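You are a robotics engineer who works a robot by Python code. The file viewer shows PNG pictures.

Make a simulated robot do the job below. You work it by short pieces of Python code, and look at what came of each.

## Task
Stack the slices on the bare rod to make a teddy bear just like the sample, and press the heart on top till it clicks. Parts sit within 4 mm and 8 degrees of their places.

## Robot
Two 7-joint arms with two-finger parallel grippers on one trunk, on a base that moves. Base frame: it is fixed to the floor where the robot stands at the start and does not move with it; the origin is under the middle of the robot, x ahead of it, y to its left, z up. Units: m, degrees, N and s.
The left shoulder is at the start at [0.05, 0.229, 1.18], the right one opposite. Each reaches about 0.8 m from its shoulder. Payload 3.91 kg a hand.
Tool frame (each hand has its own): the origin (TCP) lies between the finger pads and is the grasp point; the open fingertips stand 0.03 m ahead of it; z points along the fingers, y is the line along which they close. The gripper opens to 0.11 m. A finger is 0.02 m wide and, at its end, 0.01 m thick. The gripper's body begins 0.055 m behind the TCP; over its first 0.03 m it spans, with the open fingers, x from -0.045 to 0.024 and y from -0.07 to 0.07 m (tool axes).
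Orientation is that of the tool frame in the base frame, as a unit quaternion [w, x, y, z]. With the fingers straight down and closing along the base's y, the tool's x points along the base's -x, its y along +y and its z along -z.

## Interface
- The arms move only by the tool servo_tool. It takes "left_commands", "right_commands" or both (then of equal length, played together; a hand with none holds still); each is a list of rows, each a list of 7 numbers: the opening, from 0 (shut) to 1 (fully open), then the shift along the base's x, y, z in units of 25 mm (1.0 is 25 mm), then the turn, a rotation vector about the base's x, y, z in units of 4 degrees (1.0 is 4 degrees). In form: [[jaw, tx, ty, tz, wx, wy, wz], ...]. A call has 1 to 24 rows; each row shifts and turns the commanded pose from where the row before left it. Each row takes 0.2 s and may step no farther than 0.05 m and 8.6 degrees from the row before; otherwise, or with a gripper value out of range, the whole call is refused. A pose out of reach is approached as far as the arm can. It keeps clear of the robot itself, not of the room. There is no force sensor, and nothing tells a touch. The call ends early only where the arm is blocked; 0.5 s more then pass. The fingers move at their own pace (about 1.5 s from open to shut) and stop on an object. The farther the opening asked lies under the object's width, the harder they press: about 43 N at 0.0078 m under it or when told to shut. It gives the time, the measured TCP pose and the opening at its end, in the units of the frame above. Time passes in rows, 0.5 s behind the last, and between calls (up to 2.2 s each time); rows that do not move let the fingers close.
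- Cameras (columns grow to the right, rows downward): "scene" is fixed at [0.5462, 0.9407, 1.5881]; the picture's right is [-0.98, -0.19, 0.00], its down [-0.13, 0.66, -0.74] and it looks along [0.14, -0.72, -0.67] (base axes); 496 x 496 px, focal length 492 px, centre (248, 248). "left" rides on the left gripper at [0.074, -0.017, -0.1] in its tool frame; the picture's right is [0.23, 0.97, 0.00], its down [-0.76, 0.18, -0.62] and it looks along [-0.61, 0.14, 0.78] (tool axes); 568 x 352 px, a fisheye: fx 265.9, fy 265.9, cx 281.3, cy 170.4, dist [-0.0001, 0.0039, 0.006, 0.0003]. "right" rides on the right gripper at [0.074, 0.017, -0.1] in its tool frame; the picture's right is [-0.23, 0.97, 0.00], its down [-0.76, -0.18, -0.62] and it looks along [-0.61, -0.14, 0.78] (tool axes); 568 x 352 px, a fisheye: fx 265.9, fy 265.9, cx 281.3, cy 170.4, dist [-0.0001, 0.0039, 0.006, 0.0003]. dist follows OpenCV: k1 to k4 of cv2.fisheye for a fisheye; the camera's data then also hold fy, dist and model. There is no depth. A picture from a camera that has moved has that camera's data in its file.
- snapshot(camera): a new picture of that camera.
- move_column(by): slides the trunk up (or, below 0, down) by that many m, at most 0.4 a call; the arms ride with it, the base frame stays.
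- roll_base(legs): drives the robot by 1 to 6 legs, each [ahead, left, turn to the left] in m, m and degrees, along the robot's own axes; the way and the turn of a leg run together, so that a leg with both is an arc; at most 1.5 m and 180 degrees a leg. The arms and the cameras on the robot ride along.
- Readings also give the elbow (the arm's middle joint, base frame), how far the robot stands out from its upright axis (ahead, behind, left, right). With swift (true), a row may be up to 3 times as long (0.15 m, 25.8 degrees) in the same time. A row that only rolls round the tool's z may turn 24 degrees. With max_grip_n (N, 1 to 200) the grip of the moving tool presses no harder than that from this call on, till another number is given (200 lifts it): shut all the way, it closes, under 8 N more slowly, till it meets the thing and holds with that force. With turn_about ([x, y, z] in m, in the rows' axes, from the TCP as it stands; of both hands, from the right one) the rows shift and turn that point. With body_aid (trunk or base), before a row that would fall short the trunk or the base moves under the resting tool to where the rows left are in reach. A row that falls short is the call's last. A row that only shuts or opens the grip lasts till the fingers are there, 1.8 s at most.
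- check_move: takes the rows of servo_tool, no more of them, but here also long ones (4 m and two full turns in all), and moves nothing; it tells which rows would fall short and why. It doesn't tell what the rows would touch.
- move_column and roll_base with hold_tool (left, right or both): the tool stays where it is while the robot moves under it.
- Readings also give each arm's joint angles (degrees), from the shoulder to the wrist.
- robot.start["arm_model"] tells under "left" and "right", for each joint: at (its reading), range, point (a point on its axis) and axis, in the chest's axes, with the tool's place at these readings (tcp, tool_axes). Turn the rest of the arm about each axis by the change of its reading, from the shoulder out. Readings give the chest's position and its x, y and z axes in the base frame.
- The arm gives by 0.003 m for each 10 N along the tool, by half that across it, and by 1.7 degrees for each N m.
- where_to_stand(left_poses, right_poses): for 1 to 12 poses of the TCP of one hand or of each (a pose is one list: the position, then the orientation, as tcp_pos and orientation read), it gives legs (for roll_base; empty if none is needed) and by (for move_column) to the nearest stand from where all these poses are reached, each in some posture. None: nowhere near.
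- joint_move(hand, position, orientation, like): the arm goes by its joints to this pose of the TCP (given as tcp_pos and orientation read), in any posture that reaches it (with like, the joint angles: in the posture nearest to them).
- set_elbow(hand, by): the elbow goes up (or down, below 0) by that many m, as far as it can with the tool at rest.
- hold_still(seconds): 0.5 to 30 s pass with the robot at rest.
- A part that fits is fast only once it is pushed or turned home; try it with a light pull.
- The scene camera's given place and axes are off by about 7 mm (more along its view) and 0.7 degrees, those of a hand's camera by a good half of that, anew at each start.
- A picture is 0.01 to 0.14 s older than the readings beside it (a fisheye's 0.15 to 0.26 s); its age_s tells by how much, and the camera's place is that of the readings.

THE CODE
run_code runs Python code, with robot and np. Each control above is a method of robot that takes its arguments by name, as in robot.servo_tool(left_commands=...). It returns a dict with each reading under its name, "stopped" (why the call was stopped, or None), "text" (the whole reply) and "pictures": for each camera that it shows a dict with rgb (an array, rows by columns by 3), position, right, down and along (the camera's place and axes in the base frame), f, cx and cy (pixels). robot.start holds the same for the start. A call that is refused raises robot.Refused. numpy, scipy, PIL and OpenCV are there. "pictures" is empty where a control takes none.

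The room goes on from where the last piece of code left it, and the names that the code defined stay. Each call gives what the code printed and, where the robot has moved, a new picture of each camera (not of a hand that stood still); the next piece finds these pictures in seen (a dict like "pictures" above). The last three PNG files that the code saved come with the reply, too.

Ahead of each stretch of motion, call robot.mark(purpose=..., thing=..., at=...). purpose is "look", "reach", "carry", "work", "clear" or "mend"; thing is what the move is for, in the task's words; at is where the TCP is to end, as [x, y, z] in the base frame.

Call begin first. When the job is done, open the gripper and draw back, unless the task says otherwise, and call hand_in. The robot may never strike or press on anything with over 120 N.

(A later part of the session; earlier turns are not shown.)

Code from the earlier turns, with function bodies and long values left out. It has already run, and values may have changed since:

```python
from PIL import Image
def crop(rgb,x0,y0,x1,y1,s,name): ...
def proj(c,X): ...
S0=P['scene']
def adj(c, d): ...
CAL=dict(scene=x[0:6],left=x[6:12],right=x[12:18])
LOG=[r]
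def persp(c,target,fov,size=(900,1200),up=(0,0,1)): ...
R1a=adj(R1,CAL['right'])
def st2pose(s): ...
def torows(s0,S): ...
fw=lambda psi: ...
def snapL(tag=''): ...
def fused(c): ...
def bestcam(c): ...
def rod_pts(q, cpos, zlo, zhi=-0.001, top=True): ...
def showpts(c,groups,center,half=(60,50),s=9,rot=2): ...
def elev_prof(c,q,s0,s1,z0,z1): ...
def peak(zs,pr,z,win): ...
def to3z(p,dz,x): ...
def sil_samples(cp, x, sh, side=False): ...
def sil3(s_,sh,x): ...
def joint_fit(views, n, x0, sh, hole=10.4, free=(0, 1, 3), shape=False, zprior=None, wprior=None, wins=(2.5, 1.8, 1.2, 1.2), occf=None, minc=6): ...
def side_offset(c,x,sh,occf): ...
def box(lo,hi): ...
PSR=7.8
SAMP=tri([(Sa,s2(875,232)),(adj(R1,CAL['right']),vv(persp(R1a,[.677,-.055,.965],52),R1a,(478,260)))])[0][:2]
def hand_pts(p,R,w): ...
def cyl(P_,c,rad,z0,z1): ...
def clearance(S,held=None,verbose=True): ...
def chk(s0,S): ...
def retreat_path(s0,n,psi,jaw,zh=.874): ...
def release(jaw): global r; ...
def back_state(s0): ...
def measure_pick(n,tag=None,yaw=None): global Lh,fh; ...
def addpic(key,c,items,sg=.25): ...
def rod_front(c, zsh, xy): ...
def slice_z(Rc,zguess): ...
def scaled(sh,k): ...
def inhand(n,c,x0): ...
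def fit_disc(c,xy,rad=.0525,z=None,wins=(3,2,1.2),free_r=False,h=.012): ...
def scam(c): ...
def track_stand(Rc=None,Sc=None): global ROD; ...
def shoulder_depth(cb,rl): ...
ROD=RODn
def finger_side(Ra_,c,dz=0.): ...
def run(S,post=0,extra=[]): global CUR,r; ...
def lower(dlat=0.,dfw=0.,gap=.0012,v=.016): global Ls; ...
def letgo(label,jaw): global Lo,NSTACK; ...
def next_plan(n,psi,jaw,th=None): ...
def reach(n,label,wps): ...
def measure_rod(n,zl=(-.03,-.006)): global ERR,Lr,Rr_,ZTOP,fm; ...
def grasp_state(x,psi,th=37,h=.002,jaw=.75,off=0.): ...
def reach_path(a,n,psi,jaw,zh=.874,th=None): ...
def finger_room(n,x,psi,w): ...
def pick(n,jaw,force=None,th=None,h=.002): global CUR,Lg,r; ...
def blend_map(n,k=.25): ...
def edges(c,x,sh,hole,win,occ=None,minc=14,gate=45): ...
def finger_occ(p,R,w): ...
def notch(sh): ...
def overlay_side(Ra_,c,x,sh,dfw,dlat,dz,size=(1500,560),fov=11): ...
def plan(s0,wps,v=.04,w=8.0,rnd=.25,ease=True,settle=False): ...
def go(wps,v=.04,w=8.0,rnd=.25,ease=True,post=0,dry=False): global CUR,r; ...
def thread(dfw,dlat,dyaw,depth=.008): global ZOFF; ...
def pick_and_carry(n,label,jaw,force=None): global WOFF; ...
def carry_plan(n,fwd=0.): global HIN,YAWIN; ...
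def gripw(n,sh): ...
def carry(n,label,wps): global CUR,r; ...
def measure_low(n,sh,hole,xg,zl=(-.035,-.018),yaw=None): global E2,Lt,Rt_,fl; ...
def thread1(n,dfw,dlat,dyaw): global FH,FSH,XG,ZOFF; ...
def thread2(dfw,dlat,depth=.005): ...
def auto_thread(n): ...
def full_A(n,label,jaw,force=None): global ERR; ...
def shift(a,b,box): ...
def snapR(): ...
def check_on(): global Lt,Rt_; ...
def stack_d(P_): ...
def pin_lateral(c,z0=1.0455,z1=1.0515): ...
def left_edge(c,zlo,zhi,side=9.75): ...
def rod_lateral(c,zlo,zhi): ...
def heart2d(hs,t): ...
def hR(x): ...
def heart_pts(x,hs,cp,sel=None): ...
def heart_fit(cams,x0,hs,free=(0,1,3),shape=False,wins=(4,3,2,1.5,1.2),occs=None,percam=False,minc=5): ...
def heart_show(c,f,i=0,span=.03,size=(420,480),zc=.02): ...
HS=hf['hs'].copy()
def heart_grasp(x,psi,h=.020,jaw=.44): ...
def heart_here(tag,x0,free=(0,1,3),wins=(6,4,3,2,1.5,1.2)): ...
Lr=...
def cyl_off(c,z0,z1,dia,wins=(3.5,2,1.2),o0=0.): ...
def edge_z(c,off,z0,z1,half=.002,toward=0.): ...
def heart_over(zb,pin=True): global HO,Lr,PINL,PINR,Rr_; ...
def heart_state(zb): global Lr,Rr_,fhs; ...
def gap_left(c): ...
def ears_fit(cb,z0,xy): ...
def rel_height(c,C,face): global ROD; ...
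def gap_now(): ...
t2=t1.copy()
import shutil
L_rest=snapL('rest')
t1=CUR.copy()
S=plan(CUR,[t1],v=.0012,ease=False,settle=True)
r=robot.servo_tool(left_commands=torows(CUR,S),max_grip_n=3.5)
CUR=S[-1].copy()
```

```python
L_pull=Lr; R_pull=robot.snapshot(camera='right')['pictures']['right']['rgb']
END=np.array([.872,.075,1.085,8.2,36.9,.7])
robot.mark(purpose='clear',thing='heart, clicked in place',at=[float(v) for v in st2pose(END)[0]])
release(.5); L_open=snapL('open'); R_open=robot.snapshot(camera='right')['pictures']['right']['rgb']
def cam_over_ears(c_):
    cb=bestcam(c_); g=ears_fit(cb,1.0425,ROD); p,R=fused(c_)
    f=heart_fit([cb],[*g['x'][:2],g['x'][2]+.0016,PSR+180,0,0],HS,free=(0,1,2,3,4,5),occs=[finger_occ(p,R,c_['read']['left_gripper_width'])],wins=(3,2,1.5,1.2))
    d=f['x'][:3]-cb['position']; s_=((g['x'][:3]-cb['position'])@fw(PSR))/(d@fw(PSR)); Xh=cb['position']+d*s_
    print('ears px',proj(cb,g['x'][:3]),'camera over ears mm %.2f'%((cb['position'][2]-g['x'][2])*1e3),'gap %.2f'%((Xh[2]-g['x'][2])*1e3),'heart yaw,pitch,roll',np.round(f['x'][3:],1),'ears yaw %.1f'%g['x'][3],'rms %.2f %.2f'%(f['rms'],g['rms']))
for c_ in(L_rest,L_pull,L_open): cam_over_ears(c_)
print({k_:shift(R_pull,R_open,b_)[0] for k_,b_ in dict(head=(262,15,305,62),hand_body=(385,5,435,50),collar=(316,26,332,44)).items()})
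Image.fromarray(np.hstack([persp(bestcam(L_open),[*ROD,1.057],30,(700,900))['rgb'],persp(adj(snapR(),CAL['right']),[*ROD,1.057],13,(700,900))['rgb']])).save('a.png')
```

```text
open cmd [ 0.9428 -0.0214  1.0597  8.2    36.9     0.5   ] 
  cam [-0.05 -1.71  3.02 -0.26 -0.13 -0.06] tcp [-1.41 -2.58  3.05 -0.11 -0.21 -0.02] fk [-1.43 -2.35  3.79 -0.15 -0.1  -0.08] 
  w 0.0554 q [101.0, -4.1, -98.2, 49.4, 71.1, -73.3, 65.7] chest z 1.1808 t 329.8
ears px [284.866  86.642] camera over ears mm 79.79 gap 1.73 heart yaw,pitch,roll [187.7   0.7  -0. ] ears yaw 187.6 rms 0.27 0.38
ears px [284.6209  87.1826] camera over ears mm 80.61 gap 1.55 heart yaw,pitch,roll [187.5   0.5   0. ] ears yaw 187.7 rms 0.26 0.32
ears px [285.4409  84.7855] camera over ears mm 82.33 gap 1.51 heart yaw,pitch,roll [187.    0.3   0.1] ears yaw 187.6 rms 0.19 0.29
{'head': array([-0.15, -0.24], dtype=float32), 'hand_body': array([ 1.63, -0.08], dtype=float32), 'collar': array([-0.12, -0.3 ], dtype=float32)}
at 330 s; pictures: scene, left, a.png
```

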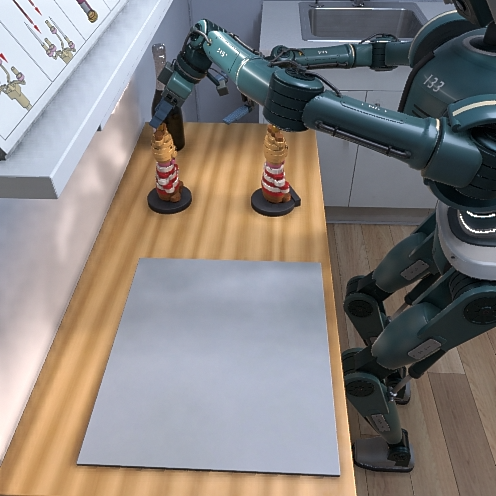

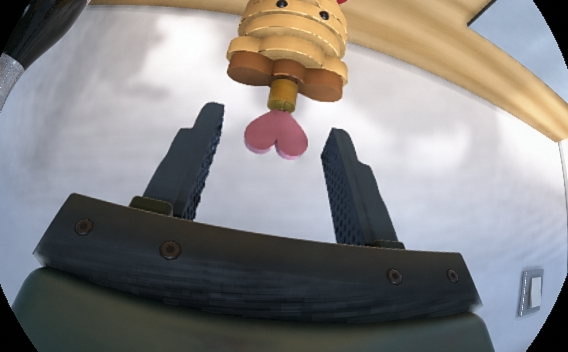

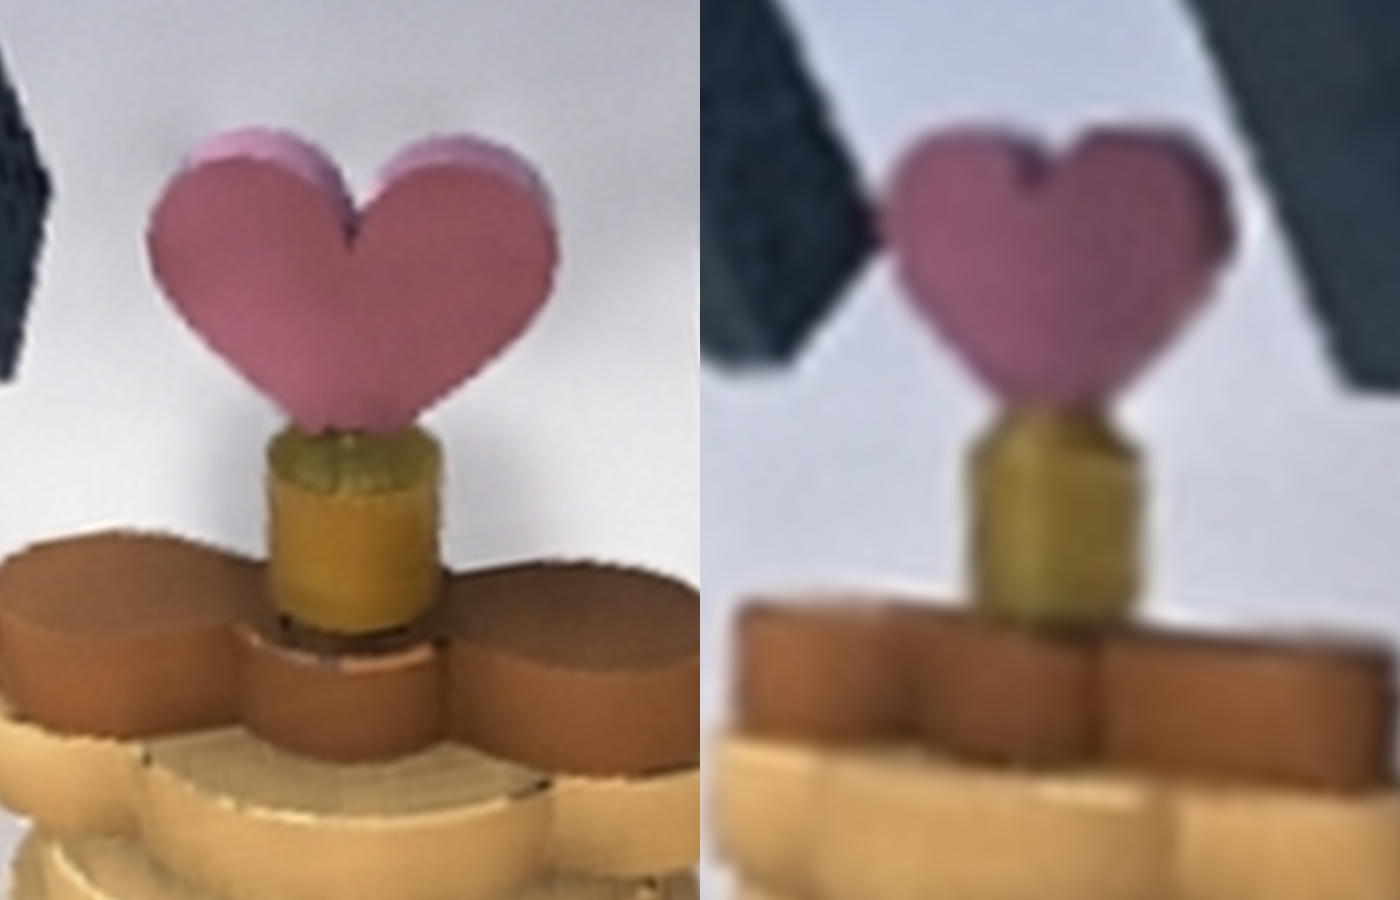

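```python
def stack_d(P_): return np.minimum.reduce([cyl(P_,ROD,.052,.84,.945),cyl(P_,ROD,.036,.84,1.044),cyl(P_,ROD,.017,.84,1.085)])
a=CUR.copy(); a[:3]+=-.05*fw(PSR)+[0,0,.014]; a[5]=.65
S=plan(CUR,[a,END],v=.025,settle=True); cl=clearance(S); t=chk(CUR,S)
if 'every row is in reach' in t and min(v_[0] for v_ in cl.values())>.005:
    run(S); Lf=snapL('end'); Rf=snapR(); Sf=robot.snapshot(camera='scene')['pictures']['scene']
    Image.fromarray(np.hstack([persp(R1a,[*SAMP[:2],.975],45,(560,1150))['rgb'],persp(adj(Rf,CAL['right']),[*ROD,.972],43,(560,1150))['rgb']])).save('a.png')
    crop(Sf['rgb'],135,100,315,222,7,'b.png')
```

```text
9 rows; clearance {'sample': (0.055, 2), 'rod': (0.029, 0), 'shelf': (0.061, 0), 'rhand': (0.089, 1), 'stack': (0.011, 0)} 
  q end [107.  21. -98.  87.  70. -79.  77.] q range [102.  -2. -98.  54.  70. -79.  69.] [107.  21. -98.  87.  71. -74.  77.]
check: every row is in reach
end cmd [ 0.872  0.075  1.085  8.2   36.9    0.7  ] 
  cam [ 2.02 -2.57  3.46  0.15 -0.01 -0.14] tcp [ 1.03 -2.75  2.87 -0.   -0.07 -0.07] fk [ 0.09 -1.27  4.44  0.13 -0.02 -0.08] 
  w 0.0756 q [107.2, 20.5, -98.2, 86.6, 70.4, -79.1, 77.0] chest z 1.184 t 331.9
at 332 s; pictures: scene, left, a.png, b.png
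```

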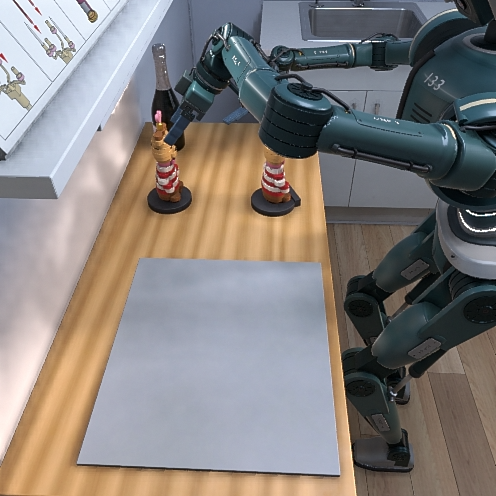

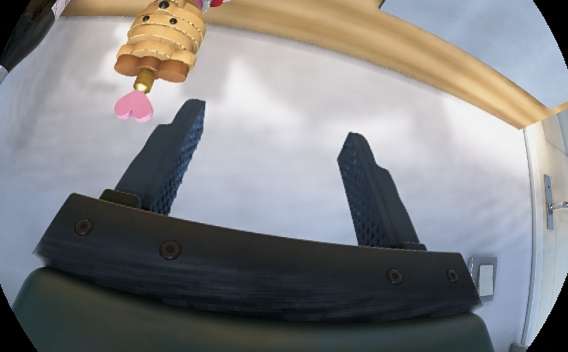

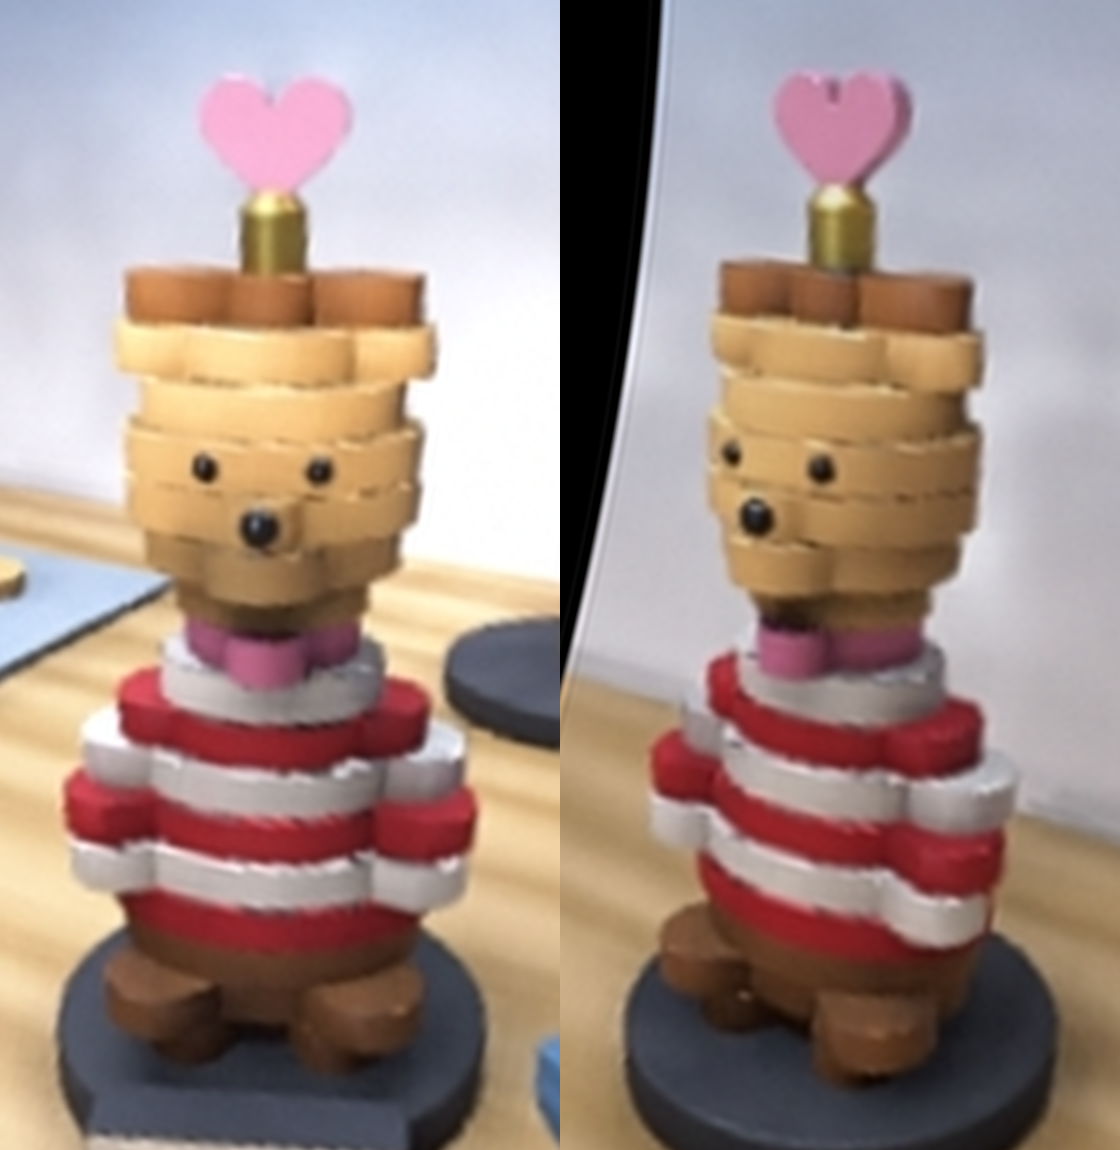

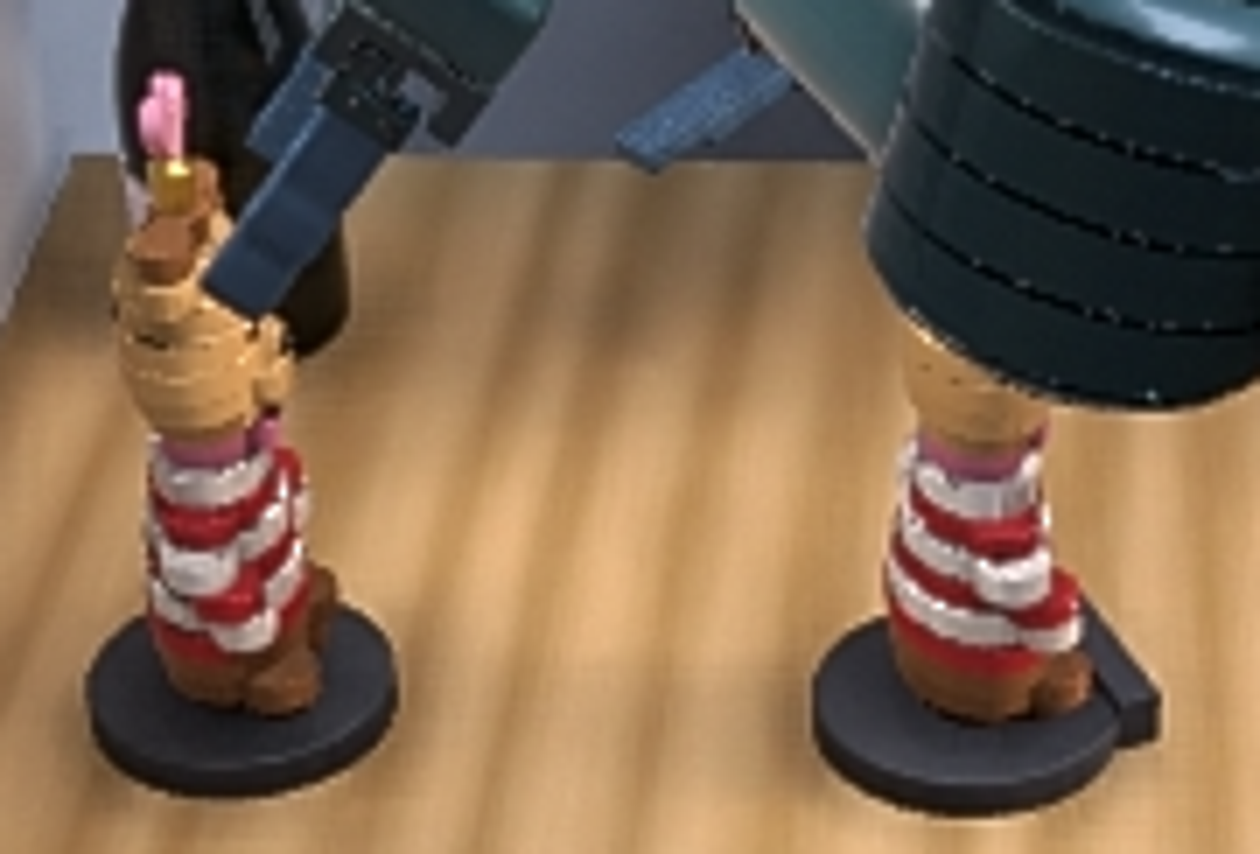

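```python
cam_over_ears(Lf)
Sa_=scam(Sf); f=heart_fit([Sa_],[*ROD,1.044,187.5,0,0],HS,free=(2,3),wins=(2.5,2,1.5,1.2)); f0=heart_fit([scam(S0)],[*SAMP[:2],1.044,211.5,0,0],HS,free=(2,3),wins=(2.5,2,1.5,1.2)); print('mine',f['x'],'sample',f0['x'])
for nm,b in dict(sample_stand=(248,188,304,218),bottle=(150,40,172,105),tray_corner=(70,450,110,472),tray_corner2=(310,455,345,480),own_stand=(145,200,195,216)).items():
    try: print(nm,shift(S0['rgb'],Sf['rgb'],b))
    except Exception as e: print(nm,'no match')
Image.fromarray(np.hstack([S0['rgb'],Sf['rgb']])).resize((1488,744)).save('a.png')
```

```text
ears px [148.1545  73.395 ] camera over ears mm 107.36 gap 1.61 heart yaw,pitch,roll [188.8   0.4  -0.1] ears yaw 187.8 rms 0.21 0.30
mine [  0.9446  -0.0224   1.0433 187.2235   0.       0.    ] sample [  0.6835  -0.0605   1.0441 211.1054   0.       0.    ]
sample_stand (array([ 0.04, -0.02], dtype=float32), 0.986)
bottle (array([-0.03, -0.01], dtype=float32), 0.99)
tray_corner (array([-0.09,  0.01], dtype=float32), 0.895)
tray_corner2 (array([-0.05,  0.1 ], dtype=float32), 0.988)
own_stand (array([ 1.13, -0.36], dtype=float32), 0.893)
at 332 s; pictures: a.png
```

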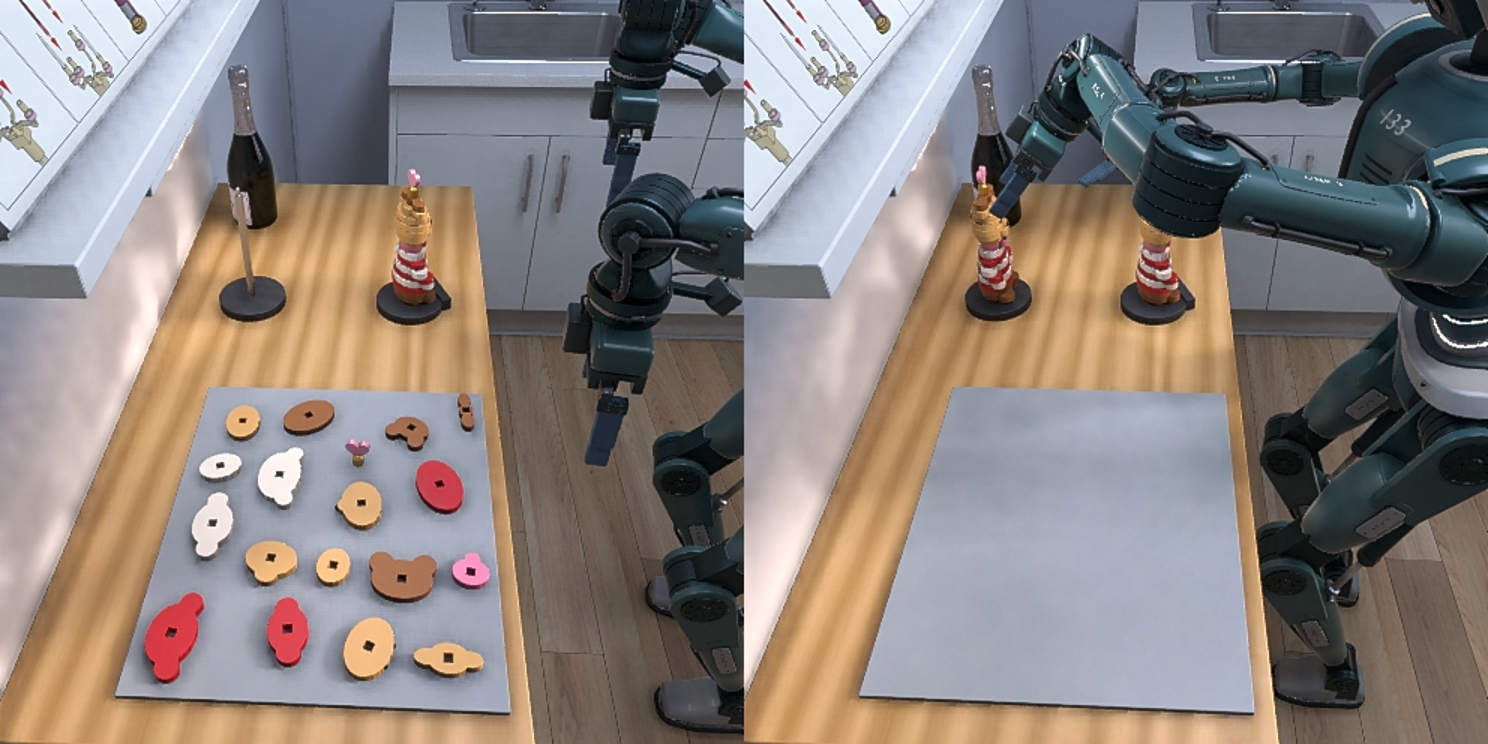

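Request:
hand_in()

```text
Handed in.
```

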